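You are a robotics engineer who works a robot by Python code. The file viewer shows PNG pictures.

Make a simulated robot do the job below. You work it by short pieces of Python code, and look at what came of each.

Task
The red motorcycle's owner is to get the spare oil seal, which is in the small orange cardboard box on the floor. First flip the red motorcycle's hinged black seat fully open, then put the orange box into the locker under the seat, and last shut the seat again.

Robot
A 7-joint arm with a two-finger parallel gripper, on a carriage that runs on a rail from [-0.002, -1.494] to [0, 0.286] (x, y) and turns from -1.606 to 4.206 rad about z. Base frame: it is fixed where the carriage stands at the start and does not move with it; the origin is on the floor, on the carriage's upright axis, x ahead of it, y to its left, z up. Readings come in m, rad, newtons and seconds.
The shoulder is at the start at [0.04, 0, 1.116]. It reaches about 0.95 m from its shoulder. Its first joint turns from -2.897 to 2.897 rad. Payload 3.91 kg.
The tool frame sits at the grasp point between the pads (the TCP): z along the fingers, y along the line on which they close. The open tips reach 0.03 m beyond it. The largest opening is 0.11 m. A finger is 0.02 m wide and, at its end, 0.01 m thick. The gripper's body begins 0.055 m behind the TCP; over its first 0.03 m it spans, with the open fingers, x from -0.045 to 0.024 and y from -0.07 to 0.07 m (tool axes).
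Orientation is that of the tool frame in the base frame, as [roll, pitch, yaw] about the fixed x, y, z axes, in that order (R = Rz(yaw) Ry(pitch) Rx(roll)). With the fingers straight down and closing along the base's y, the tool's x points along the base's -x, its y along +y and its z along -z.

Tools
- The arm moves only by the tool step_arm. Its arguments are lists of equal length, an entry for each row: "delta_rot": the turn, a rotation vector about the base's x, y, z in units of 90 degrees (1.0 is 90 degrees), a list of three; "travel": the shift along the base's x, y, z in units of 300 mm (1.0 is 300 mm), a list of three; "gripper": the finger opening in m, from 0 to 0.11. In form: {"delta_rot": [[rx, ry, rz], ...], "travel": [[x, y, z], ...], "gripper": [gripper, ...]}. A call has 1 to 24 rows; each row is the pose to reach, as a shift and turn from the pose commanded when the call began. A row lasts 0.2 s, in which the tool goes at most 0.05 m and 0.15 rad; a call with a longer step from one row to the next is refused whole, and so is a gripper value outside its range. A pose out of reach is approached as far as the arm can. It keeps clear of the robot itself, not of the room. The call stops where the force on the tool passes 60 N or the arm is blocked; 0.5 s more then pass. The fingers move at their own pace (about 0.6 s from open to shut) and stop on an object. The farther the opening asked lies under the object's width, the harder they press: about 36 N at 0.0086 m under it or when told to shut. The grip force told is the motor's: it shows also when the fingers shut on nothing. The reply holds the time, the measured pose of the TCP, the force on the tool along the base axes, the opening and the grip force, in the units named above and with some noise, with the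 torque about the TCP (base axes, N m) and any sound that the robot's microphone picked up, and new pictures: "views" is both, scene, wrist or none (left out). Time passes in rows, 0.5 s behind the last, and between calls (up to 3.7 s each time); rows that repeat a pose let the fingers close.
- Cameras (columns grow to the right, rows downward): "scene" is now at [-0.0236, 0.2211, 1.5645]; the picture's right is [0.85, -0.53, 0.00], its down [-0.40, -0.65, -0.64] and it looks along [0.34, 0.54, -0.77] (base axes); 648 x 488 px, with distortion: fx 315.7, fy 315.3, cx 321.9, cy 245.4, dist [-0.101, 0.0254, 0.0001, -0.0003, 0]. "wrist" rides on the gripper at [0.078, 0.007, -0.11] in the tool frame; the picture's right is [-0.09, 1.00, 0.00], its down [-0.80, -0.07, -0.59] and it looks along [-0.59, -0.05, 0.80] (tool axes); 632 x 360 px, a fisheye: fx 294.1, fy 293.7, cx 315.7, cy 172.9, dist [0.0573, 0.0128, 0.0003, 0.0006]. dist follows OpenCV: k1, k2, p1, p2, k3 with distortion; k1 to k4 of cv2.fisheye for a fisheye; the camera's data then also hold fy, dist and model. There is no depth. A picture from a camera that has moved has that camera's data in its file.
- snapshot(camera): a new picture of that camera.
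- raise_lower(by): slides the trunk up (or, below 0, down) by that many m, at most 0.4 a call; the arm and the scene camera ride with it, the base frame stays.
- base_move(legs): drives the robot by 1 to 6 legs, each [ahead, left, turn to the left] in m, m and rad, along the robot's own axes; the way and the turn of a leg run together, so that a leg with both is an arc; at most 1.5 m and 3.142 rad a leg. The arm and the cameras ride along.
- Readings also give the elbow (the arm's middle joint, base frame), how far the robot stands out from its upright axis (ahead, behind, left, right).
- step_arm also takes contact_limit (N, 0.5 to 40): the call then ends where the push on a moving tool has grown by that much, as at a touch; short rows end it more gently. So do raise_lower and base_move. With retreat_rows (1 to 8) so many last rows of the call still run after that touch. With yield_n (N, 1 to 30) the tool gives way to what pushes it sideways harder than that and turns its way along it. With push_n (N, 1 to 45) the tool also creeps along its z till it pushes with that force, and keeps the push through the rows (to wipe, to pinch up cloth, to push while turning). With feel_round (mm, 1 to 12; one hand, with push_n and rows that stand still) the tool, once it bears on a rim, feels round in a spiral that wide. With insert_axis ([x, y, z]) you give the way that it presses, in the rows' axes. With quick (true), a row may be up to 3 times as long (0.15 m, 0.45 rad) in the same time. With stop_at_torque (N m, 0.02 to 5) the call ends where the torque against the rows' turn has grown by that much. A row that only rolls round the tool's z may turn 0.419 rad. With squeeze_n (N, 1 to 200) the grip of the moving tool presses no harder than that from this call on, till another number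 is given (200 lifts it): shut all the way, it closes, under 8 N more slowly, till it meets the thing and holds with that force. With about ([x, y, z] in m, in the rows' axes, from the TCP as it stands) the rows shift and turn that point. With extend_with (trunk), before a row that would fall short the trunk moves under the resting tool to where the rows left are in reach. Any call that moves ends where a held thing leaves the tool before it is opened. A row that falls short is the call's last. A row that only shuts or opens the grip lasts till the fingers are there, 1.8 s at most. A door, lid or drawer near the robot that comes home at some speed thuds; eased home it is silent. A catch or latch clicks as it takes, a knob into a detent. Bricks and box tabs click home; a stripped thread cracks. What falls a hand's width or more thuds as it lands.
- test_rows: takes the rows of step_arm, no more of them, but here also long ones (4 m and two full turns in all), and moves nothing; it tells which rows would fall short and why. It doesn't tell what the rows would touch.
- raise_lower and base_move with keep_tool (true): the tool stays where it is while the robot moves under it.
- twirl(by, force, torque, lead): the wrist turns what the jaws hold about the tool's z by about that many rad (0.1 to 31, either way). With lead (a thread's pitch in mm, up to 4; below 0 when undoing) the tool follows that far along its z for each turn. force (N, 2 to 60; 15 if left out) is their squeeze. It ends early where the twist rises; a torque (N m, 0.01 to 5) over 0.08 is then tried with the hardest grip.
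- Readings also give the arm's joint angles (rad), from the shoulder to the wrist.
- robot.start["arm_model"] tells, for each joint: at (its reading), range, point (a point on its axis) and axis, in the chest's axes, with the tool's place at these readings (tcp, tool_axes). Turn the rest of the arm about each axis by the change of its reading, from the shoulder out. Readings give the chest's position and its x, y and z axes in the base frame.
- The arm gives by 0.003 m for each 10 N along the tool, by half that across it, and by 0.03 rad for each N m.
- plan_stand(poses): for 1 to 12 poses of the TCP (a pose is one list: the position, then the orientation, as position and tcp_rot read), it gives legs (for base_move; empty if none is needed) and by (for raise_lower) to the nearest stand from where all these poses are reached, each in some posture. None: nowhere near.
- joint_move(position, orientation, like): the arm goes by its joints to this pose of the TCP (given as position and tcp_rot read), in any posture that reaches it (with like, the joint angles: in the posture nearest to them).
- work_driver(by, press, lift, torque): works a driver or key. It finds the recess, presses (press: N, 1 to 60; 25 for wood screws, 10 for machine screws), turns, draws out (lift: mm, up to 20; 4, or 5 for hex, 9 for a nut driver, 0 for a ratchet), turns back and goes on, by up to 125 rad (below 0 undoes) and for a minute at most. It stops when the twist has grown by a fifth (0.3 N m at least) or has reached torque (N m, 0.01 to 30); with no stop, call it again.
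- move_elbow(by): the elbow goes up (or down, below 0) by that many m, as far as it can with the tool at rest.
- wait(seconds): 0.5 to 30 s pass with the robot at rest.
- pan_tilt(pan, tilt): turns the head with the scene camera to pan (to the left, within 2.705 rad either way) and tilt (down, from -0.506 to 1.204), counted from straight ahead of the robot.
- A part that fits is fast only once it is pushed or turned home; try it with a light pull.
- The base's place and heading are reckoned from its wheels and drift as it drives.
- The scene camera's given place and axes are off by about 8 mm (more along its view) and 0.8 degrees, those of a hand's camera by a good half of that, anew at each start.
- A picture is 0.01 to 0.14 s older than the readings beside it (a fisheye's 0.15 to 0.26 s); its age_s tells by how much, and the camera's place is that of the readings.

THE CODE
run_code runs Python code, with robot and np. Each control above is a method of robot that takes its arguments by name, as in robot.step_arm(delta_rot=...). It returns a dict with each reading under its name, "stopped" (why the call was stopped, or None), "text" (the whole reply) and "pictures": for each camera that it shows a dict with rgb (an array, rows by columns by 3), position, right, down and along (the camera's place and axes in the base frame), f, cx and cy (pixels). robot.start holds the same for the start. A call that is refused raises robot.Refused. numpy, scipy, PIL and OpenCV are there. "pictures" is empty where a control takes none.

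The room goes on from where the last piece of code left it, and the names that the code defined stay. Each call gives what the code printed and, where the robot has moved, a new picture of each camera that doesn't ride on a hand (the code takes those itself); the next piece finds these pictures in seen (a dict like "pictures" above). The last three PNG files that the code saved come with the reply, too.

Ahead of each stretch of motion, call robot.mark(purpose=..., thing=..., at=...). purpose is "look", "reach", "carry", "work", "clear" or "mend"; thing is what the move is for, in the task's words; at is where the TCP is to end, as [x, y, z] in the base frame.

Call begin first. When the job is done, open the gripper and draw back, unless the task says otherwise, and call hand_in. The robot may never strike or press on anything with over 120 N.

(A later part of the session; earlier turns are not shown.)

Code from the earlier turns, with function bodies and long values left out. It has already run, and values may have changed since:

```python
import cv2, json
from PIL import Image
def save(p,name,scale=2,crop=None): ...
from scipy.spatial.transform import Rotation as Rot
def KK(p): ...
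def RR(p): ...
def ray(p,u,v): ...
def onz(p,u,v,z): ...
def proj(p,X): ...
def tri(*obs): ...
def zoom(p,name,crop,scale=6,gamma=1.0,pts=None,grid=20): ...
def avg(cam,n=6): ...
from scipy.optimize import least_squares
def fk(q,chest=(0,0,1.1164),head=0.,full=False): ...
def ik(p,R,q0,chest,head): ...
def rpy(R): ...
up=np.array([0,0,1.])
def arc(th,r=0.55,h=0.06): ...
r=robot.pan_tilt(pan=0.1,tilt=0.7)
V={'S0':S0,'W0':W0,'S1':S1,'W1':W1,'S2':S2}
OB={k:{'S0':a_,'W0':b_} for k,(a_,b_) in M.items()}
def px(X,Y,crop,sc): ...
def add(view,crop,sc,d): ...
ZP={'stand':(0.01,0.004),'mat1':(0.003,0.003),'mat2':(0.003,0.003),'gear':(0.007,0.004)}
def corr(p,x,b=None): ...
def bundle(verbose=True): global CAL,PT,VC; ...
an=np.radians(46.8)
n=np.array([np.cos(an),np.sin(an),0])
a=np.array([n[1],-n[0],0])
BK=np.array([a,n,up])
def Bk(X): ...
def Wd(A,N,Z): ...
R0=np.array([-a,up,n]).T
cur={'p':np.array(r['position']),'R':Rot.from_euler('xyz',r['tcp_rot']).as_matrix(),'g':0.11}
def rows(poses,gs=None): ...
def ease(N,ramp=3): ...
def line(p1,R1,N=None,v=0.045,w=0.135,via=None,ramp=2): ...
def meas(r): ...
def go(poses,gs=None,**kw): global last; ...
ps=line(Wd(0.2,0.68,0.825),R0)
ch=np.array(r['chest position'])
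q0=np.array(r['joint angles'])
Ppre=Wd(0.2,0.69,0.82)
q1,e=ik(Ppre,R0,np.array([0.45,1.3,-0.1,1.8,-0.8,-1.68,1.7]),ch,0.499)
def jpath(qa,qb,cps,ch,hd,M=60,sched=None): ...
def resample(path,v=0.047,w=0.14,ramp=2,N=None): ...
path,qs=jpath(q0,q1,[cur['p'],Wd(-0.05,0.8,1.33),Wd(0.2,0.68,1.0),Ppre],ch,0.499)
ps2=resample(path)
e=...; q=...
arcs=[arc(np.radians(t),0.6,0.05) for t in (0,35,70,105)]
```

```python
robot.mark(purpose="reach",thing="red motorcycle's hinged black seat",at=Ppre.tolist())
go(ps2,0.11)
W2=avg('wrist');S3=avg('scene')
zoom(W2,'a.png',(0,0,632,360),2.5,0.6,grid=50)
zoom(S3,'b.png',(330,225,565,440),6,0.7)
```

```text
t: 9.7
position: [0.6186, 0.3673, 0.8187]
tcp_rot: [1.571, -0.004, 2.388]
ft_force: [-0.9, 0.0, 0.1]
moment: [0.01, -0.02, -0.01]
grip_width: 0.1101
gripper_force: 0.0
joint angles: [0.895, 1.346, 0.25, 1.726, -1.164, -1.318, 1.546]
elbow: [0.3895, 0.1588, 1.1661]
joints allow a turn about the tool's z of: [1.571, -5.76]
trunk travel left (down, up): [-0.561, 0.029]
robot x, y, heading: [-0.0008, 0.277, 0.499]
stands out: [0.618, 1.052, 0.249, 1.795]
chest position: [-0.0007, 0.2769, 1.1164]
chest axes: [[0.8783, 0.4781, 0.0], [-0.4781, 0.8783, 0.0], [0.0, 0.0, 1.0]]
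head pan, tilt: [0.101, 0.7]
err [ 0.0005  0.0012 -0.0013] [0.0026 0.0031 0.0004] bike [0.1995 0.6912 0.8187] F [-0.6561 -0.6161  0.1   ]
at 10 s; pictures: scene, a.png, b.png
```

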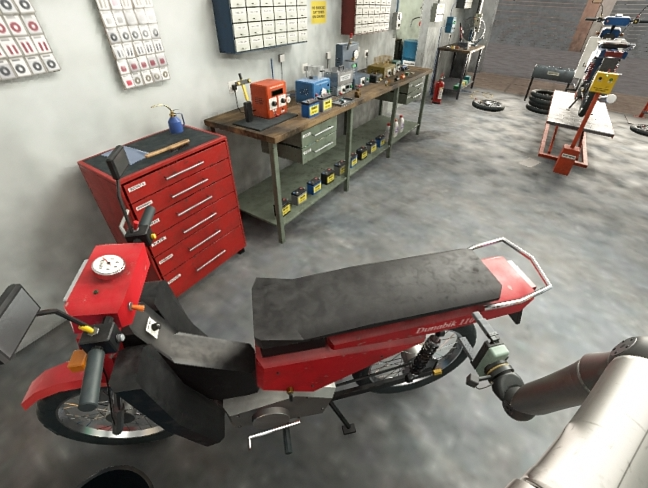

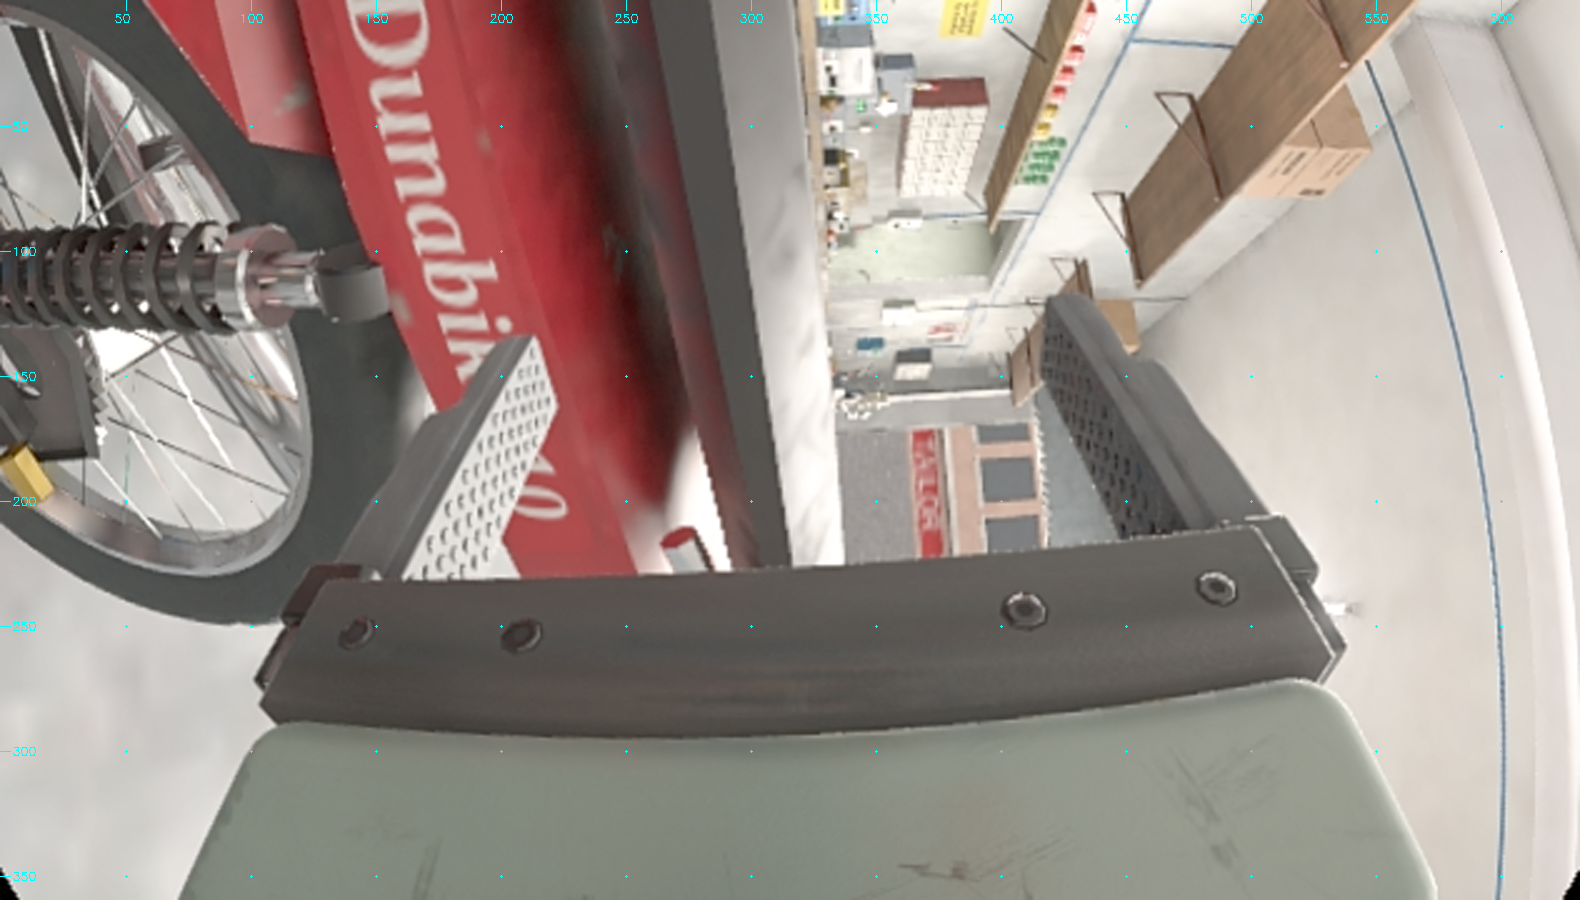

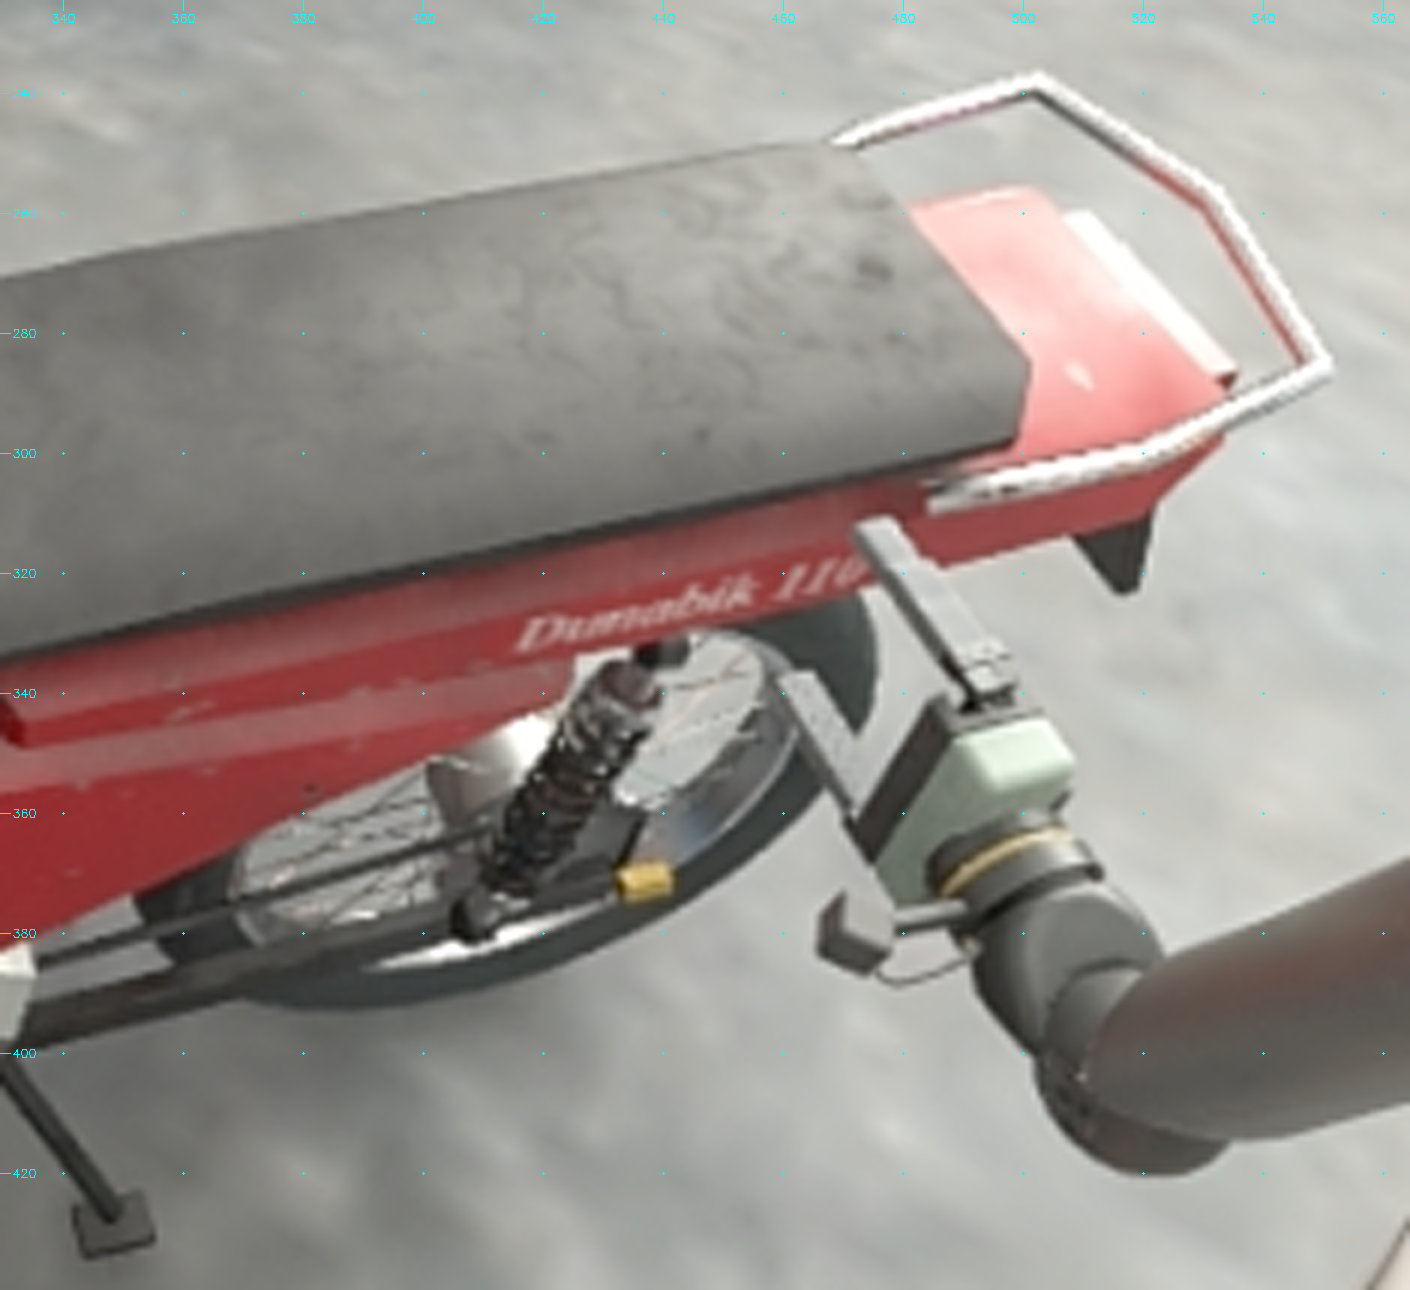

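```python
def C(p): return corr(p,CAL['W' if p['model']=='fisheye' else 'S'])
def ortho(p,name,O,U,Vv,ur,vr,res=0.0003,gamma=0.6,step=0.02,gain=1):
    us=np.arange(ur[0],ur[1],res);vs=np.arange(vr[1],vr[0],-res)
    uu,vv=np.meshgrid(us,vs);X=O+uu.reshape(-1,1)*U+vv.reshape(-1,1)*Vv
    m=proj(p,X).reshape(*uu.shape,2).astype(np.float32)
    im=(255*(gain*p['rgb']/255.)**gamma).clip(0,255).astype(np.uint8)
    im=cv2.remap(im,m[...,0],m[...,1],cv2.INTER_CUBIC)
    for u in np.arange(np.ceil(ur[0]/step)*step,ur[1],step):
        x=int((u-ur[0])/res);cv2.putText(im,'%.2f'%u,(x-15,14),0,0.4,(0,255,255),1)
        for v in np.arange(np.ceil(vr[0]/step)*step,vr[1],step): cv2.circle(im,(x,int((vr[1]-v)/res)),1,(0,255,255),-1)
    for v in np.arange(np.ceil(vr[0]/step)*step,vr[1],step): cv2.putText(im,'%.2f'%v,(2,int((vr[1]-v)/res)+4),0,0.4,(0,255,255),1)
    Image.fromarray(im).save(name);return im
ortho(C(W2),'a.png',n*0.807,a,up,(0.11,0.42),(0.66,0.86),0.00022,0.5)
zoom(W2,'b.png',(120,0,350,240),6,0.45)
print(Bk(C(W2)['position']))
p,R=meas(last)
tips=[p+R@np.array([x,y,0.03]) for x in(-.01,.01) for y in (-0.055,0.065)]
zoom(S3,'c.png',(430,280,520,370),12,0.7,pts=proj(C(S3),tips))
print(proj(C(W2),tips),proj(C(W2),[p+R@np.array([x,0.055,0.03]) for x in(-.01,.01)]))
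print(proj(W2,tips),proj(W2,[p+R@np.array([x,0.055,0.03]) for x in(-.01,.01)]))
```

```text
[0.1151 0.5728 0.8224]
[[234.8422 159.1603]
 [429.2539 146.2917]
 [227.0987 130.8808]
 [433.4039 116.8647]] [[413.7601 147.1434]
 [417.0338 117.4883]]
[[223.8586 159.9655]
 [429.7658 145.2637]
 [214.8769 130.1413]
 [434.0929 113.8467]] [[413.297  146.2388]
 [416.6304 114.5627]]
at 10 s; pictures: a.png, b.png, c.png
```

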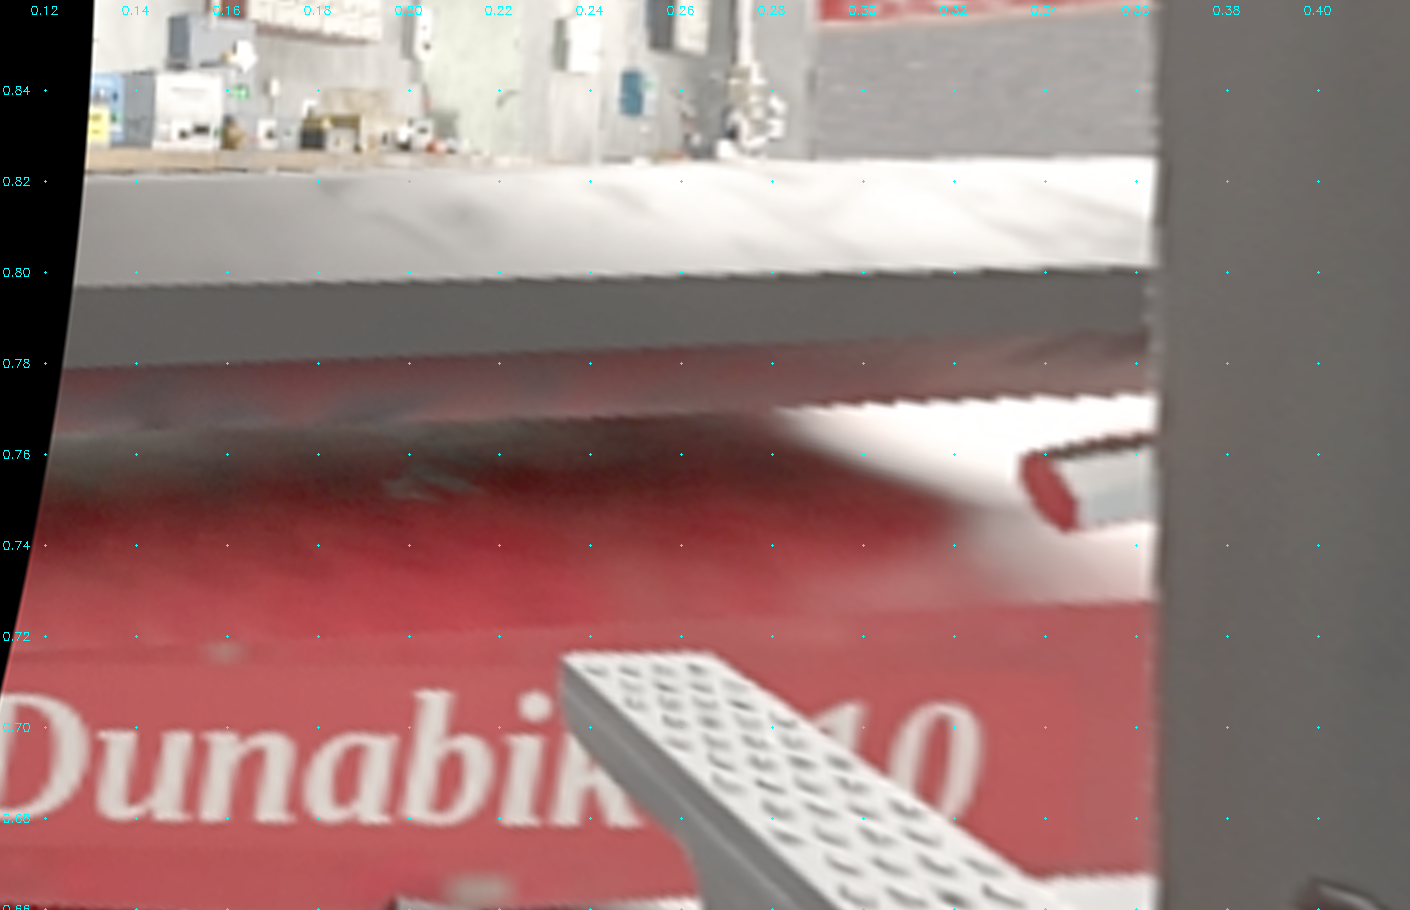

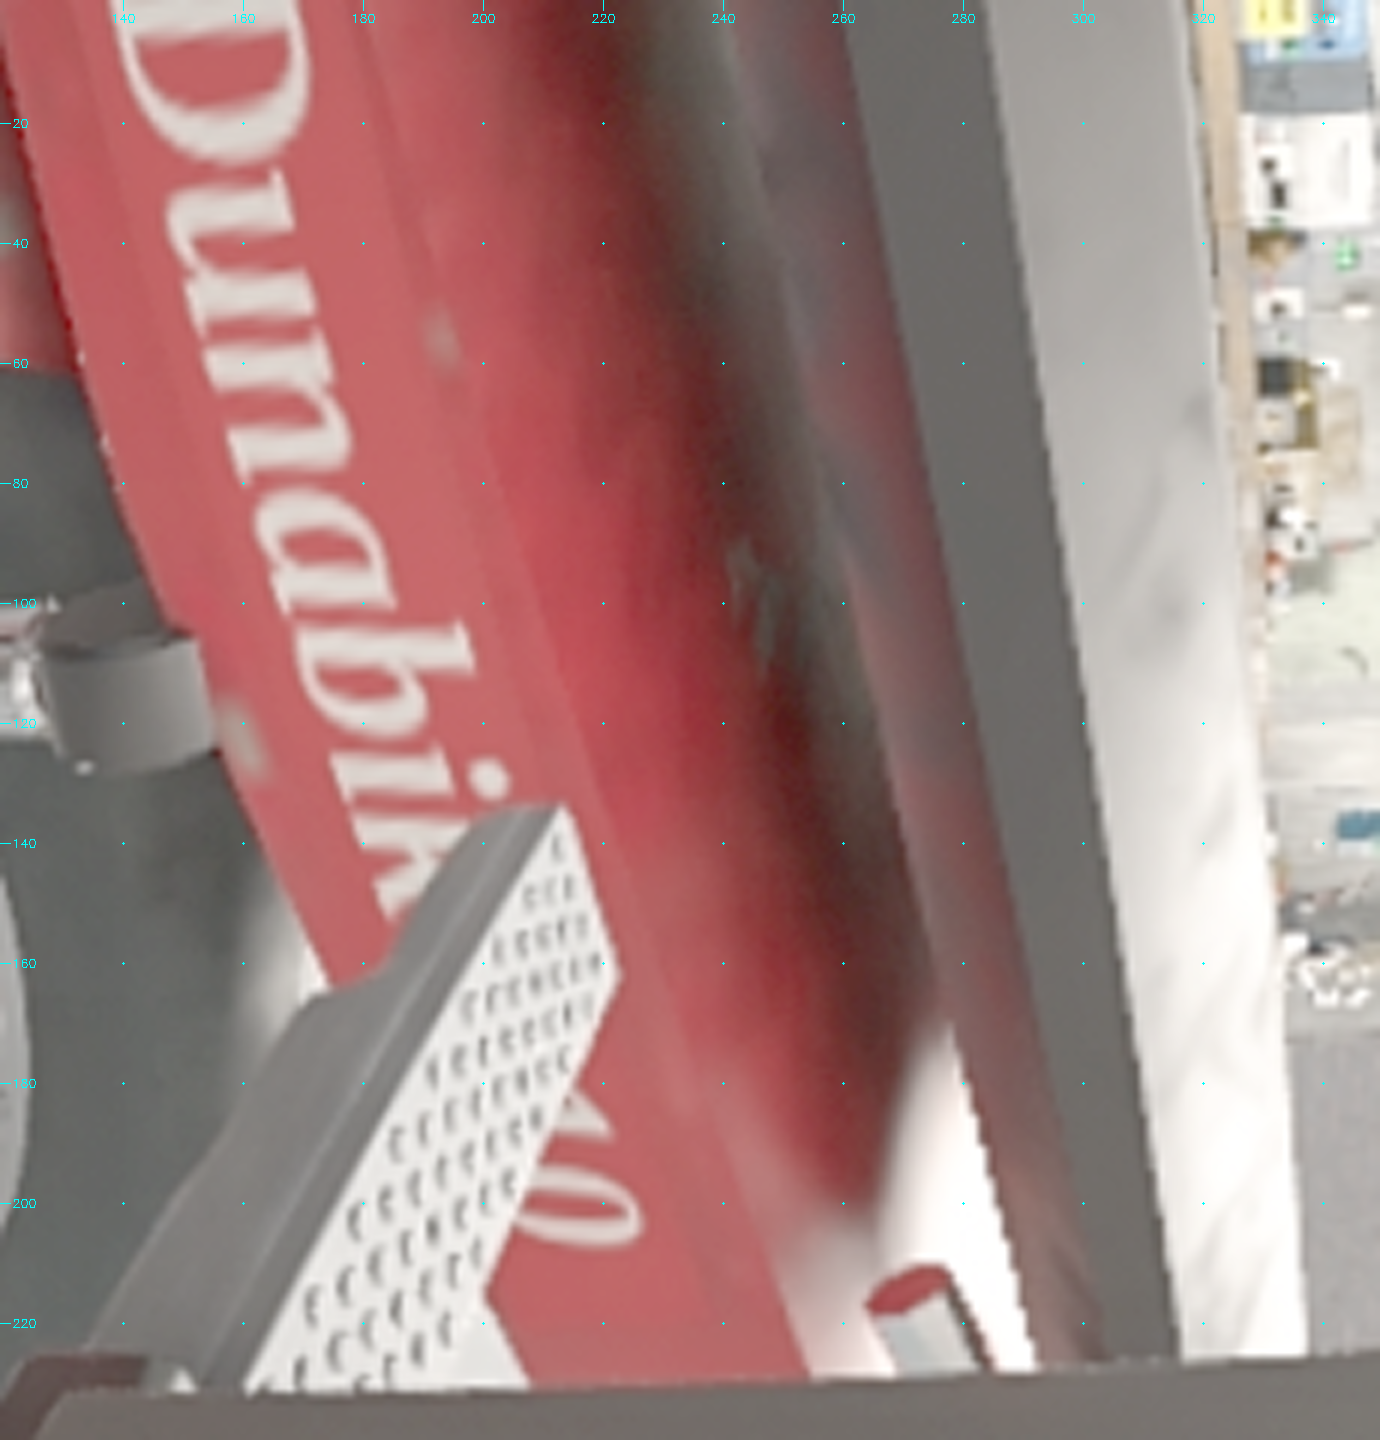

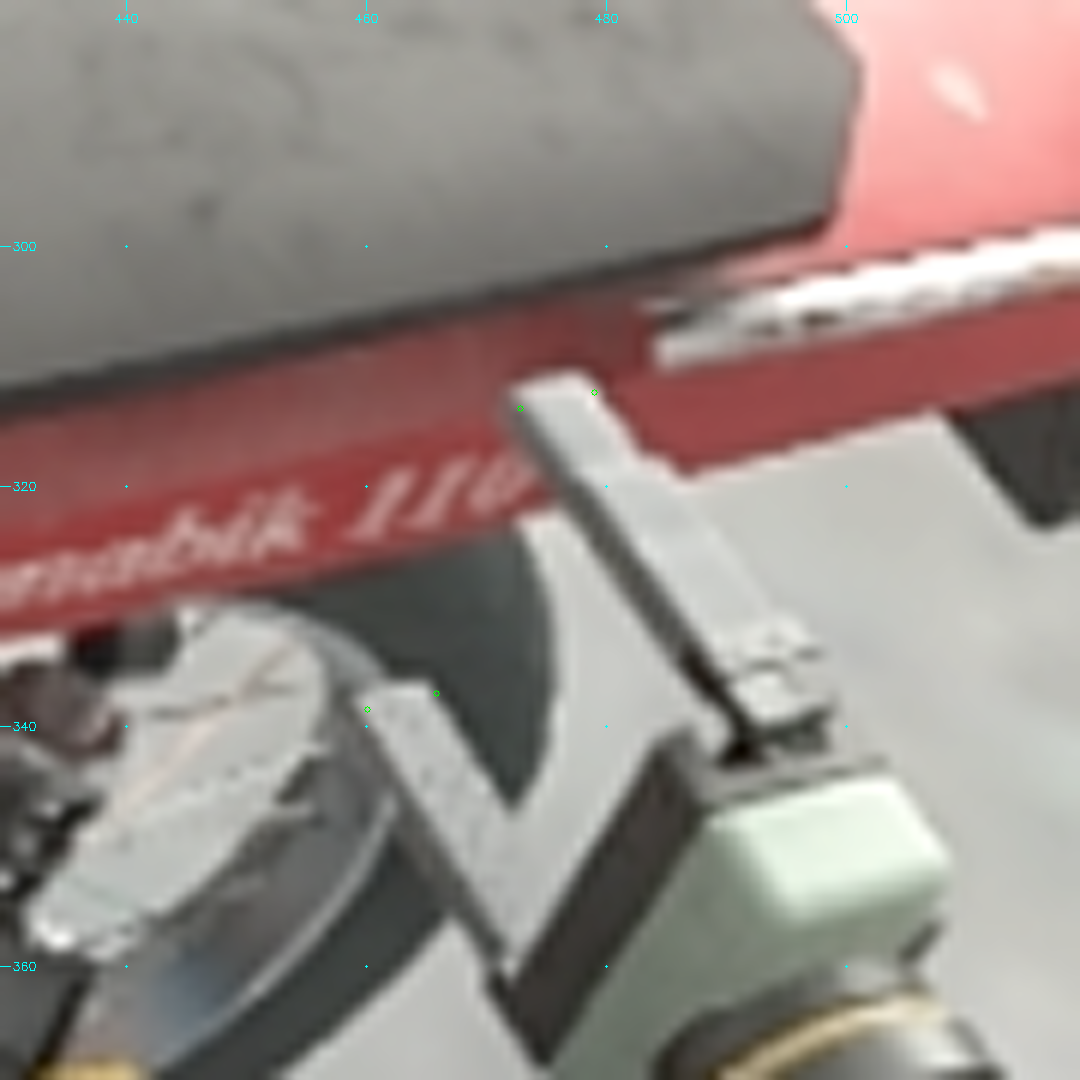

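```python
V['W2']=W2
Pm,Rm=meas(last)
FIX=[(W2,Pm+Rm@np.array(t),uv,sg) for t,uv,sg in [((.01,-.055,.03),(212.8,133.5),2),((-.01,-.055,.03),(222.5,161.8),2),((.01,.055,.03),(417.5,117.8),2),((-.01,.055,.03),(414.3,148.5),2)]]
FIX+=[(S3,Pm+Rm@np.array(t),uv,sg) for t,uv,sg in [((0,-.055,.03),px(392,688,(430,280),12),.6),((0,.063,.03),px(547,379,(430,280),12),.7)]]
def bundle(verbose=True):
    global CAL,PT,VC
    names=[k for k in OB if len(OB[k])>1];vs=list(V)
    X0=np.array([tri(*[(C(V[v]),*uv) for v,uv in OB[k].items()])[0] for k in names])
    nv=len(vs)
    def cams(x): return {v:corr(V[v],x[:6] if v[0]=='S' else x[6:12],x[12+6*i:18+6*i]) for i,v in enumerate(vs)}
    idx={v:[i for i,k in enumerate(names) if v in OB[k]] for v in vs}
    uv={v:np.array([OB[names[i]][v] for i in idx[v]]) for v in vs}
    def f(x):
        Cs=cams(x);X=x[12+6*nv:].reshape(-1,3);r=[]
        for v in vs:
            if idx[v]: r.append(((proj(Cs[v],X[idx[v]])-uv[v])/0.5).ravel())
        for p,P,u,sg in FIX: r.append((proj(corr(p,x[6:12] if p['model']=='fisheye' else x[:6]),P)[0]-u)/sg)
        r.append(x[:12]/np.array([.01]*3+[.005,.005,.008]+[.006]*3+[.003,.003,.005]))
        r.append((x[12:12+6*nv].reshape(-1,6)/np.array([.002]*3+[.0015]*3)).ravel())
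        r.append([(X[names.index(k),2]-z)/sg for k,(z,sg) in ZP.items() if k in names])
        return np.concatenate(r)
    res=least_squares(f,np.r_[np.zeros(12+6*nv),X0.ravel()],loss='soft_l1',f_scale=2,x_scale=0.01)
    CAL={'S':res.x[:6],'W':res.x[6:12]};VC=cams(res.x);PT=dict(zip(names,res.x[12+6*nv:].reshape(-1,3)))
    print(CAL,res.cost);print(res.x[12:12+6*nv].reshape(-1,6))
    if verbose:
        for k in names: print(k,Bk(PT[k]),{v:round(float(np.linalg.norm(proj(VC[v],PT[k])[0]-OB[k][v])),1) for v in OB[k]})
OB['rail start']['W2']=(270.5,214)
OB['yellow']['W2']=(9,188)
bundle()
ims=[ortho(VC[v],'t.png',n*0.816,a,up,(0.08,0.42),(0.65,0.85),0.0005,0.6) for v in ('W2','S0','S2','W0')]
Image.fromarray(np.vstack([np.hstack(ims[:2]),np.hstack(ims[2:])])).save('t.png')
ortho(VC['W2'],'a.png',n*0.807,a,up,(0.11,0.42),(0.66,0.86),0.00022,0.5);
```

```text
{'S': array([ 0.0085, -0.002 , -0.0045,  0.002 ,  0.0059,  0.0235]), 'W': array([ 0.0047, -0.0044, -0.0041,  0.0008, -0.0008,  0.0011])} 40.499668496500135
[[ 0.001  -0.0001  0.0006  0.0003 -0.0001 -0.0004]
 [ 0.0009  0.0004  0.0025 -0.0008  0.0005  0.0009]
 [ 0.0004  0.0009  0.0003 -0.0007  0.0007 -0.0001]
 [-0.0014 -0.0007 -0.0047  0.0016 -0.002  -0.0002]
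 [ 0.0002  0.0003  0.0007 -0.0004  0.0004 -0.0004]
 [-0.0009 -0.0003  0.0001  0.0001  0.0001  0.0003]]
stand [-0.0896  0.7932  0.0086] {'S0': 0.5, 'W0': 0.1, 'S2': 0.3, 'S1': 0.2, 'W1': 0.4}
tail spot [0.4844 0.8728 0.7528] {'S0': 0.3, 'W0': 0.2, 'S2': 0.2}
seat rear near bottom [0.3706 0.8039 0.7958] {'S0': 0.2, 'W0': 0.1, 'S2': 0.1}
seat rear near top [0.39   0.8335 0.8269] {'S0': 0.2, 'W0': 0.2, 'S2': 0.1}
rail start [0.3302 0.8032 0.7595] {'S0': 0.3, 'W0': 0.1, 'S2': 0.1, 'W2': 0.2}
rail corner [0.5576 0.7927 0.825 ] {'S0': 0.3, 'W0': 0.2, 'S2': 0.4}
seat front near top [-0.3884  0.8105  0.8086] {'S0': 0.4, 'W0': 0.3, 'S2': 0.3, 'S1': 0.3}
seat front far top [-0.3858  1.0645  0.8043] {'S0': 0.3, 'W0': 0.2, 'S2': 0.2, 'S1': 0.2}
seat kink near [-0.2694  0.8052  0.7836] {'S0': 0.4, 'W0': 0.3, 'S2': 0.2, 'S1': 0.4, 'W1': 1.5}
locker rear bottom [-0.1999  0.8356  0.6803] {'S0': 0.1, 'W0': 0.3, 'S1': 0.2}
locker front bottom [-0.3964  0.8287  0.6935] {'S0': 0.5, 'W0': 1.5, 'S2': 0.3, 'S1': 0.4, 'W1': 0.5}
red tail corner [-0.1757  0.8155  0.6858] {'S0': 0.1, 'W0': 0.2, 'S2': 0.4, 'S1': 0.4}
red low corner [-0.2485  0.8101  0.4391] {'S0': 0.7, 'W0': 0.3, 'S2': 0.5, 'S1': 0.2}
brass [-0.3286  0.7991  0.5053] {'S0': 0.7, 'W0': 0.5, 'S2': 0.4, 'S1': 0.3, 'W1': 0.9}
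spot [-0.3588  0.8047  0.6236] {'S0': 0.4, 'W0': 0.2, 'S2': 0.4, 'S1': 0.1, 'W1': 0.6}
spot2 [-0.0939  0.8256  0.7044] {'S0': 0.1, 'W0': 0.1, 'S2': 0.2, 'W1': 0.4}
mud [0.6403 0.8689 0.496 ] {'S0': 0.5, 'W0': 0.3, 'S2': 0.5}
yellow [0.2945 0.8367 0.3098] {'S0': 0.7, 'W0': 0.4, 'S2': 0.3, 'W1': 0.7, 'W2': 0.2}
screw2 [-0.2505  0.8048  0.4952] {'S2': 0.2, 'S1': 0.1, 'W1': 0.5, 'S0': 0.2}
screw3 [-0.01    0.8045  0.6005] {'S2': 0.2, 'S1': 0.5, 'W1': 0.3, 'S0': 0.5}
redfc [-0.3976  0.8047  0.6651] {'S2': 0.5, 'S1': 0.2, 'W1': 0.5, 'S0': 0.0}
sff [-0.406   1.0495  0.7704] {'S2': 0.4, 'S1': 0.4}
seat dot [0.3398 0.9145 0.8313] {'S2': 0.1, 'S0': 0.1}
mat1 [-0.9293  0.4023  0.003 ] {'S0': 0.0, 'S1': 0.0}
mat2 [-1.0538  0.3187  0.0031] {'S0': 0.1, 'S1': 0.1}
gear [-0.6626  0.2339  0.0072] {'S0': 0.1, 'S1': 0.1}
cap [-0.7416  0.3977  0.15  ] {'S0': 0.0, 'S1': 0.0}
boxA [-0.7732  0.1986  0.0306] {'S0': 0.1, 'S1': 0.1}
boxB [-0.7047  0.172   0.0106] {'S0': 0.2, 'S1': 0.2}
boxD [-0.7932  0.1484  0.0341] {'S0': 0.0, 'S1': 0.1}
at 10 s; pictures: t.png, a.png
```

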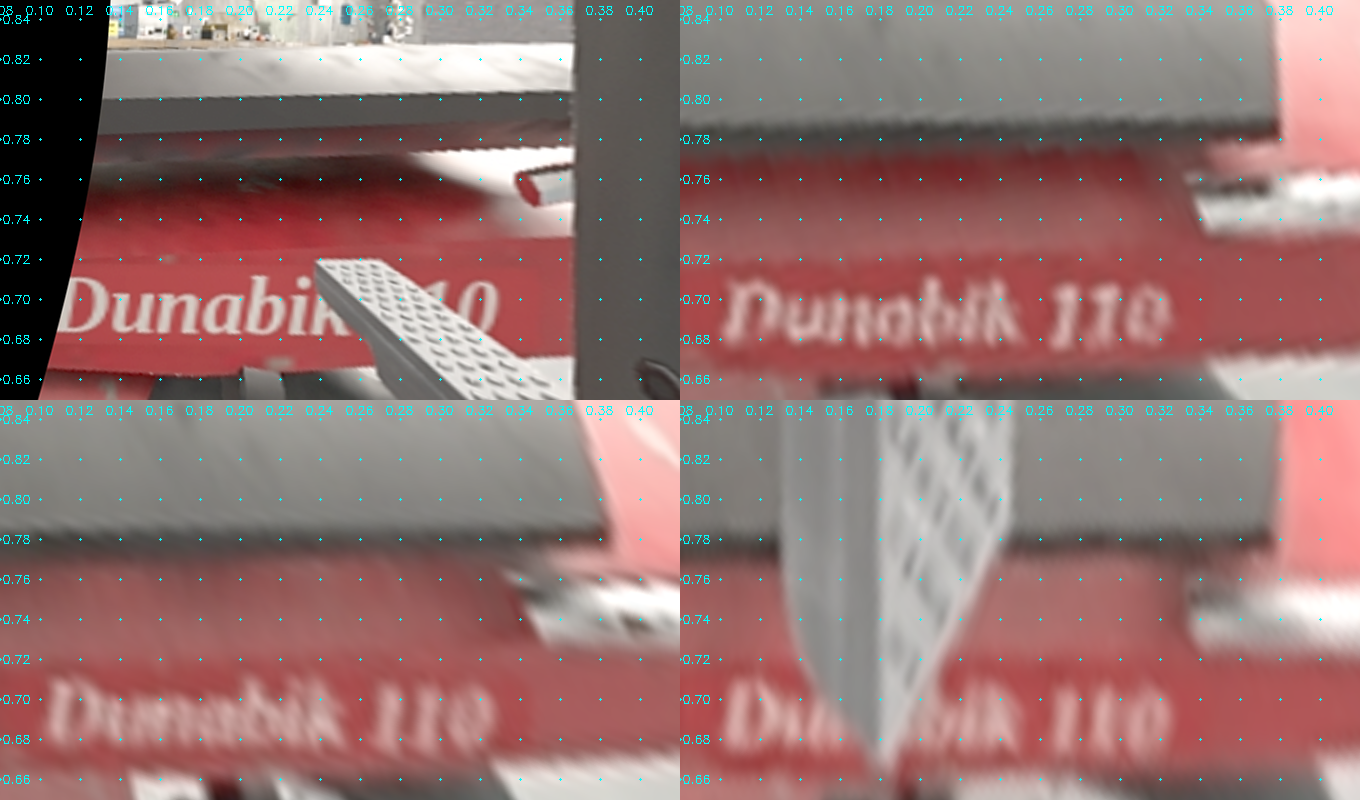

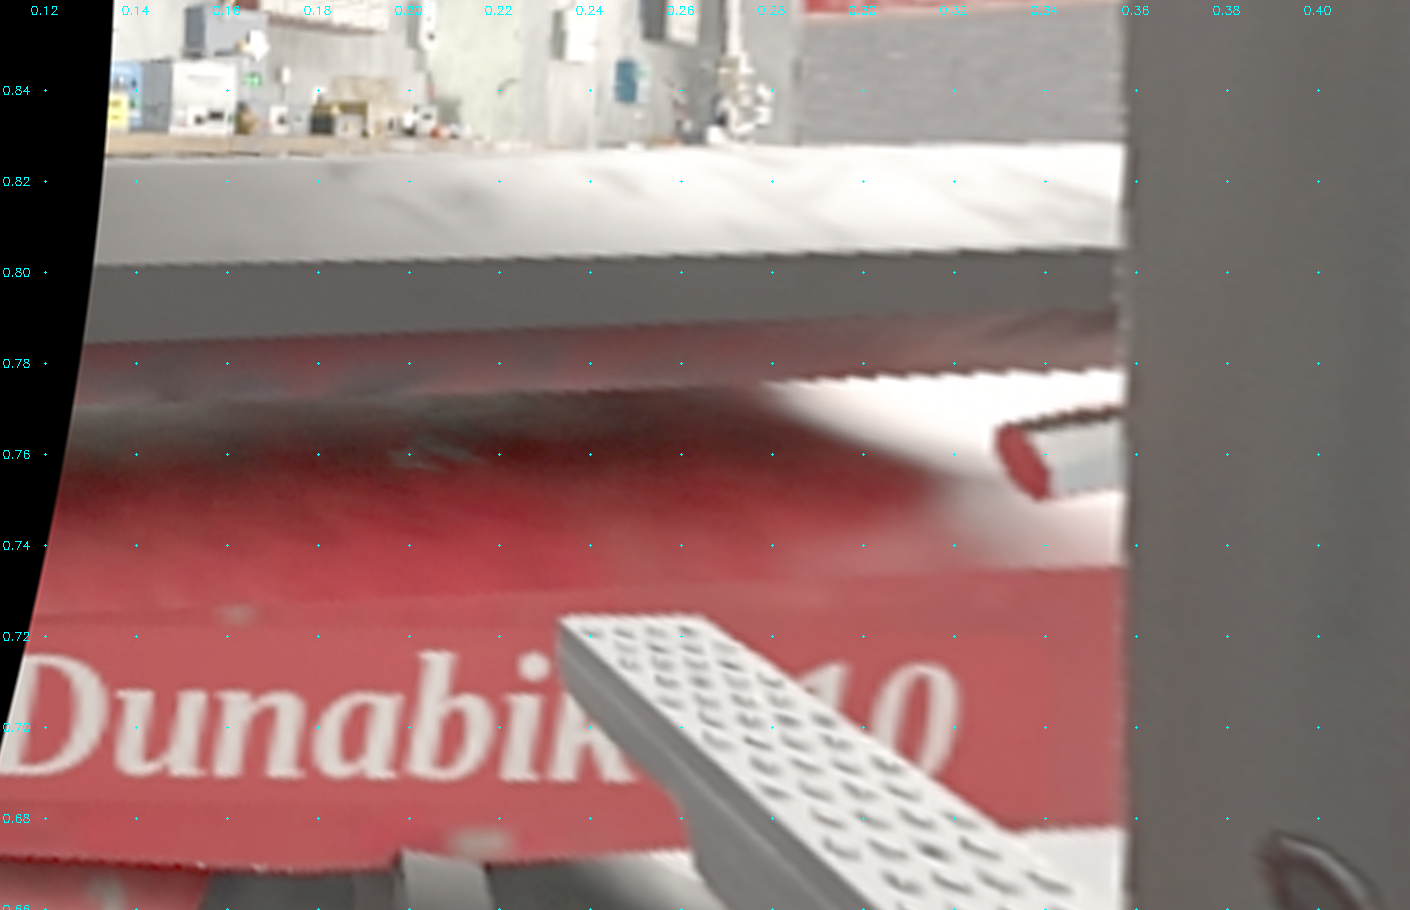

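```python
Rg=Rot.from_rotvec(-n*0.025).as_matrix()@R0
robot.mark(purpose="reach",thing="red motorcycle's hinged black seat",at=Wd(0.2,0.832,0.81).tolist())
go(line(Wd(0.2,0.76,0.811),Rg,v=0.025),0.064)
go(line(Wd(0.2,0.832,0.811),Rg,v=0.02),0.064,contact_limit=8)
W3=avg('wrist');S4=avg('scene')
zoom(W3,'a.png',(0,0,632,360),2.5,0.6,grid=50)
zoom(S4,'b.png',(330,225,565,440),6,0.7)
```

```text
t: 11.0
position: [0.6668, 0.4184, 0.8097]
tcp_rot: [1.573, 0.019, 2.392]
ft_force: [0.2, -1.0, 0.5]
moment: [-0.01, -0.04, -0.02]
grip_width: 0.0645
gripper_force: 0.1
joint angles: [0.796, 1.407, 0.3, 1.56, -1.098, -1.222, 1.571]
elbow: [0.4033, 0.1959, 1.1419]
joints allow a turn about the tool's z of: [1.571, -5.76]
trunk travel left (down, up): [-0.561, 0.029]
robot x, y, heading: [-0.0008, 0.277, 0.499]
stands out: [0.685, 1.052, 0.249, 1.795]
chest position: [-0.0006, 0.2769, 1.1163]
chest axes: [[0.8783, 0.4781, 0.0], [-0.4781, 0.8783, 0.0], [0.0, 0.0, 1.0]]
head pan, tilt: [0.101, 0.7]
err [ 0.0008  0.0013 -0.0013] [0.0025 0.0059 0.0043] bike [0.1997 0.7615 0.8097] F [ 0.8303 -0.5921  0.5   ]
t: 13.1
position: [0.6872, 0.4387, 0.8088]
tcp_rot: [1.58, 0.023, 2.391]
ft_force: [-1.6, -1.3, -3.3]
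moment: [-0.13, 0.06, 0.04]
grip_width: 0.0649
gripper_force: 1.1
joint angles: [0.756, 1.426, 0.319, 1.489, -1.077, -1.175, 1.595]
elbow: [0.4043, 0.2102, 1.1328]
joints allow a turn about the tool's z of: [1.571, -5.76]
trunk travel left (down, up): [-0.561, 0.029]
robot x, y, heading: [-0.0008, 0.277, 0.499]
stands out: [0.712, 1.052, 0.249, 1.795]
chest position: [-0.0006, 0.277, 1.1163]
chest axes: [[0.8782, 0.4782, -0.0001], [-0.4782, 0.8782, 0.0], [0.0001, 0.0, 1.0]]
head pan, tilt: [0.101, 0.7]
stopped in row 4: the force on the tool changed by as much as was asked; the commanded pose now lies on the row's line, as far along as the tool got
err [-0.0281 -0.0309 -0.0022] [-0.0054  0.0077  0.0032] bike [0.2006 0.7902 0.8088] F [-0.2764 -2.0429 -3.3   ]
at 13 s; pictures: scene, a.png, b.png
```

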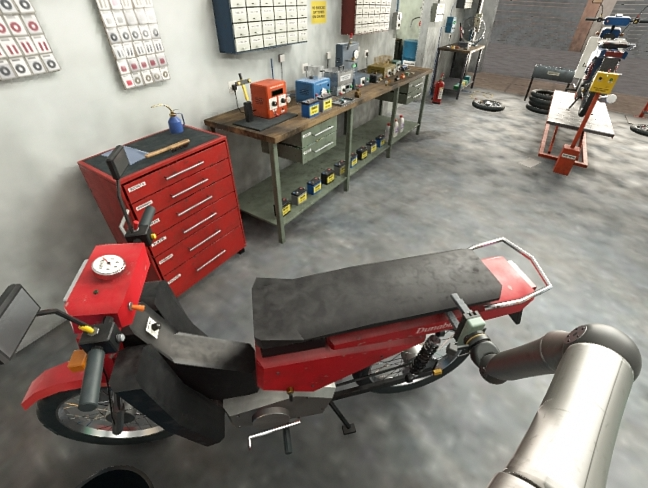

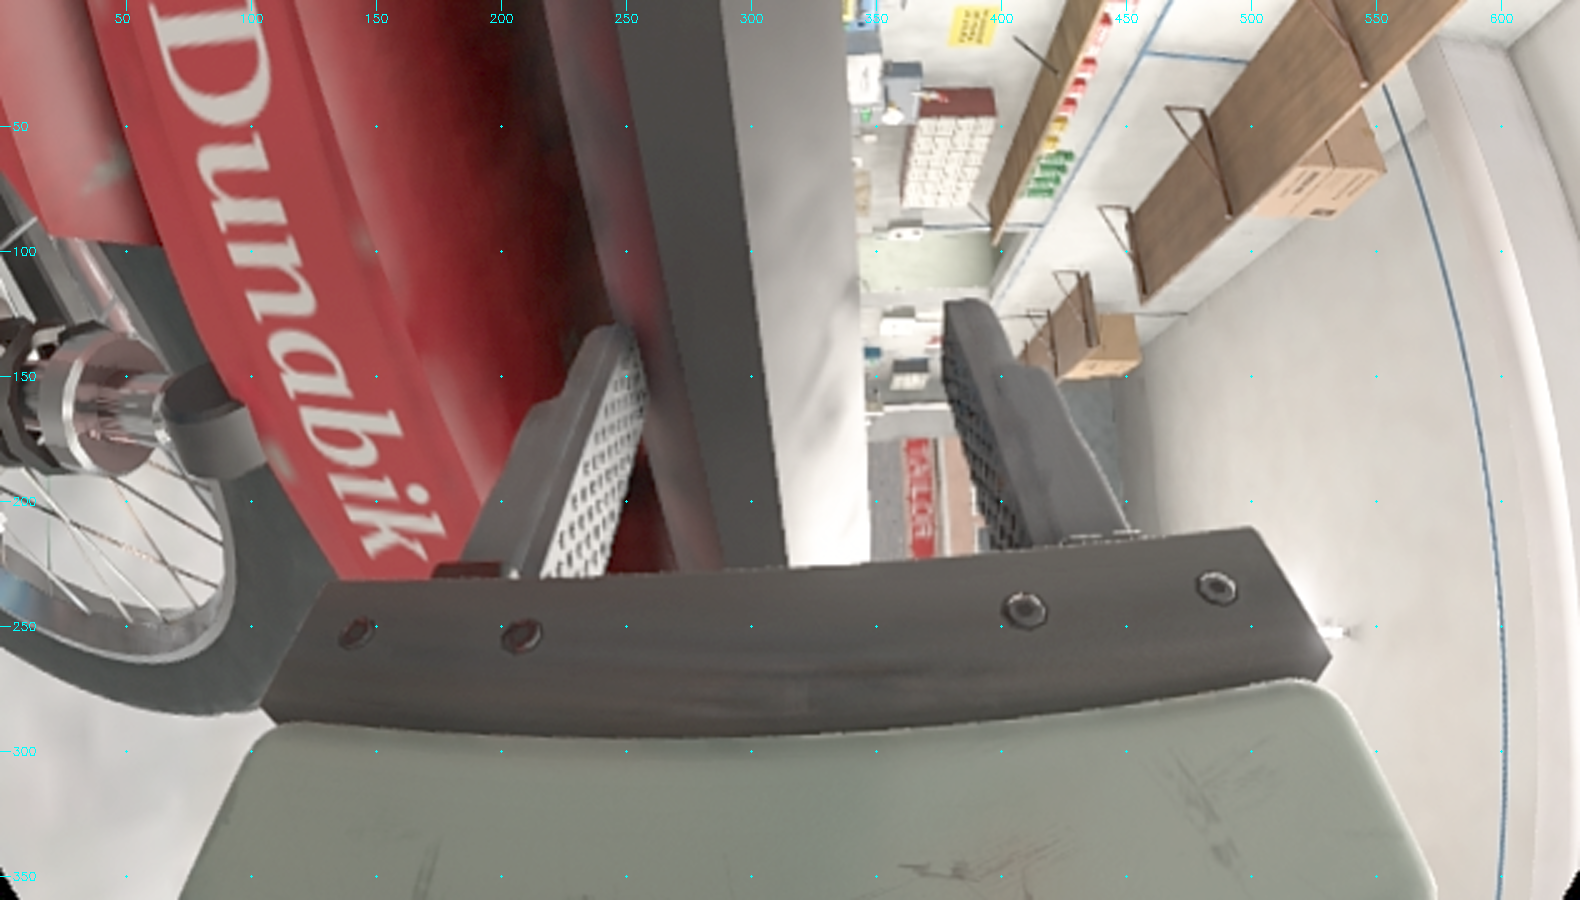

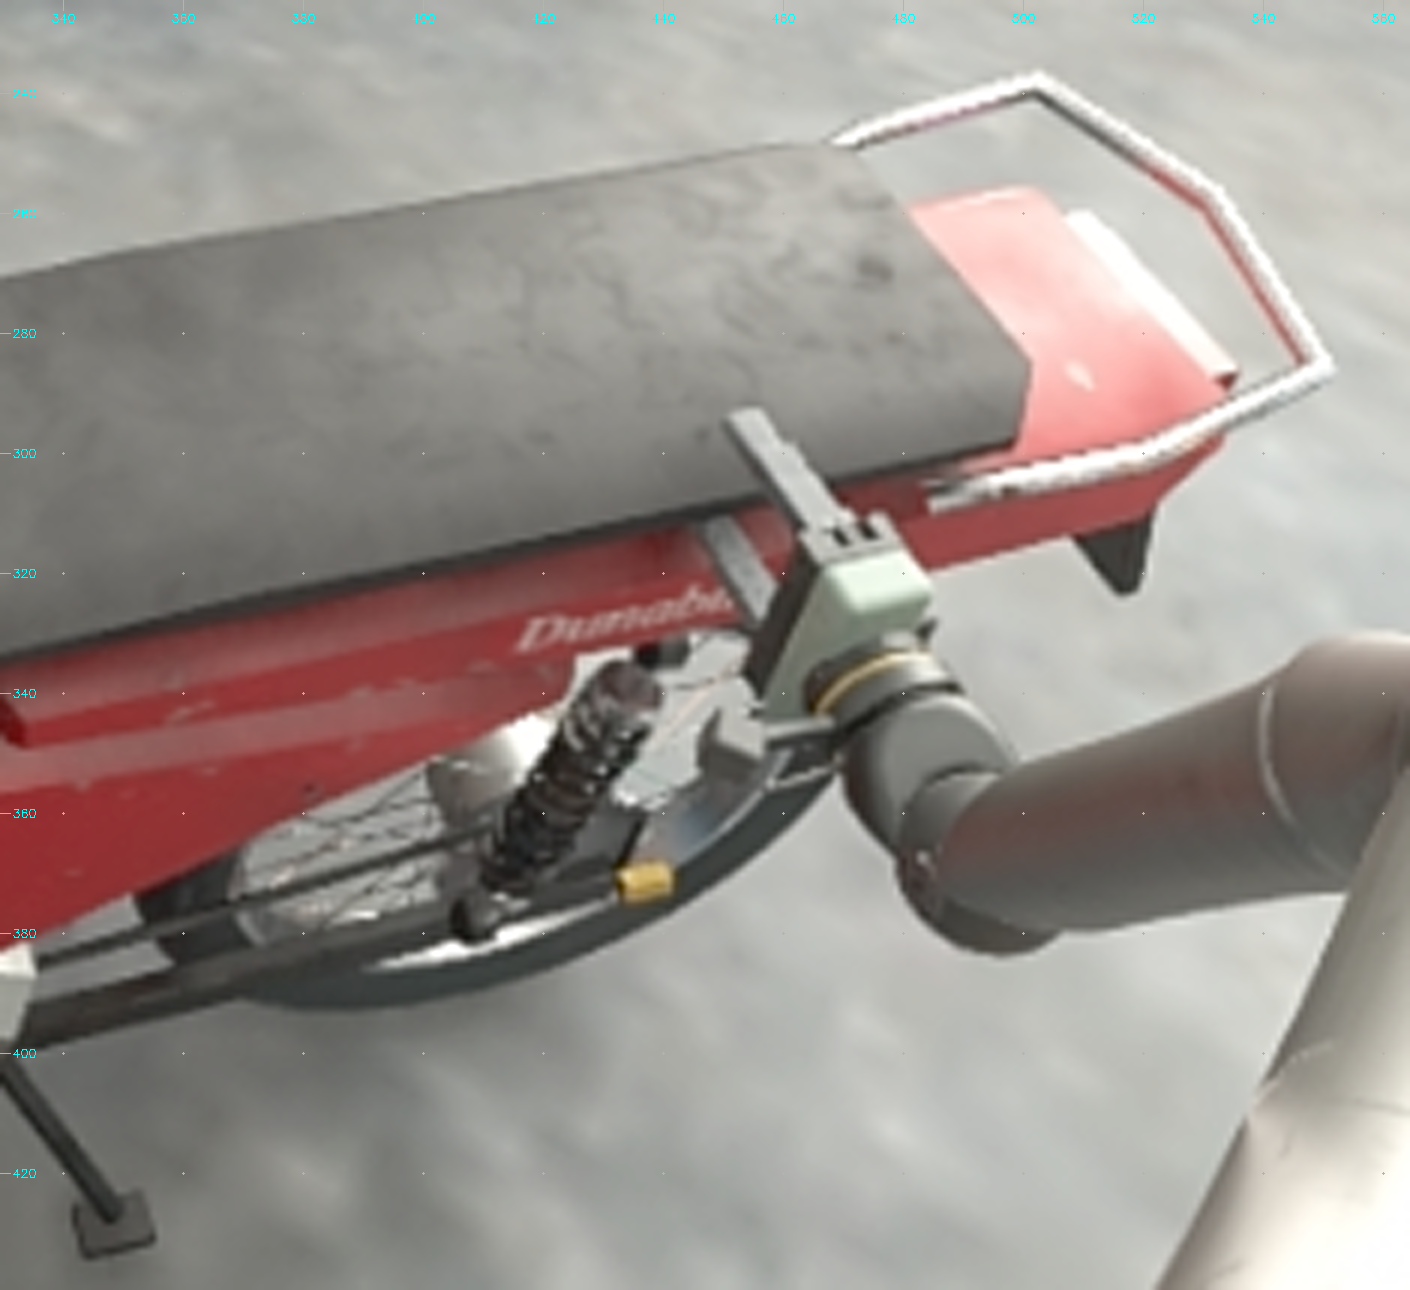

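```python
zoom(W3,'a.png',(90,0,360,240),5,0.4)
import matplotlib;matplotlib.use('Agg')
```

```text
Traceback (most recent call last):
  File "code16", line 3, in <module>
    import matplotlib;matplotlib.use('Agg')
    ^^^^^^^^^^^^^^^^^
ModuleNotFoundError: No module named 'matplotlib'
at 13 s; pictures: a.png
```

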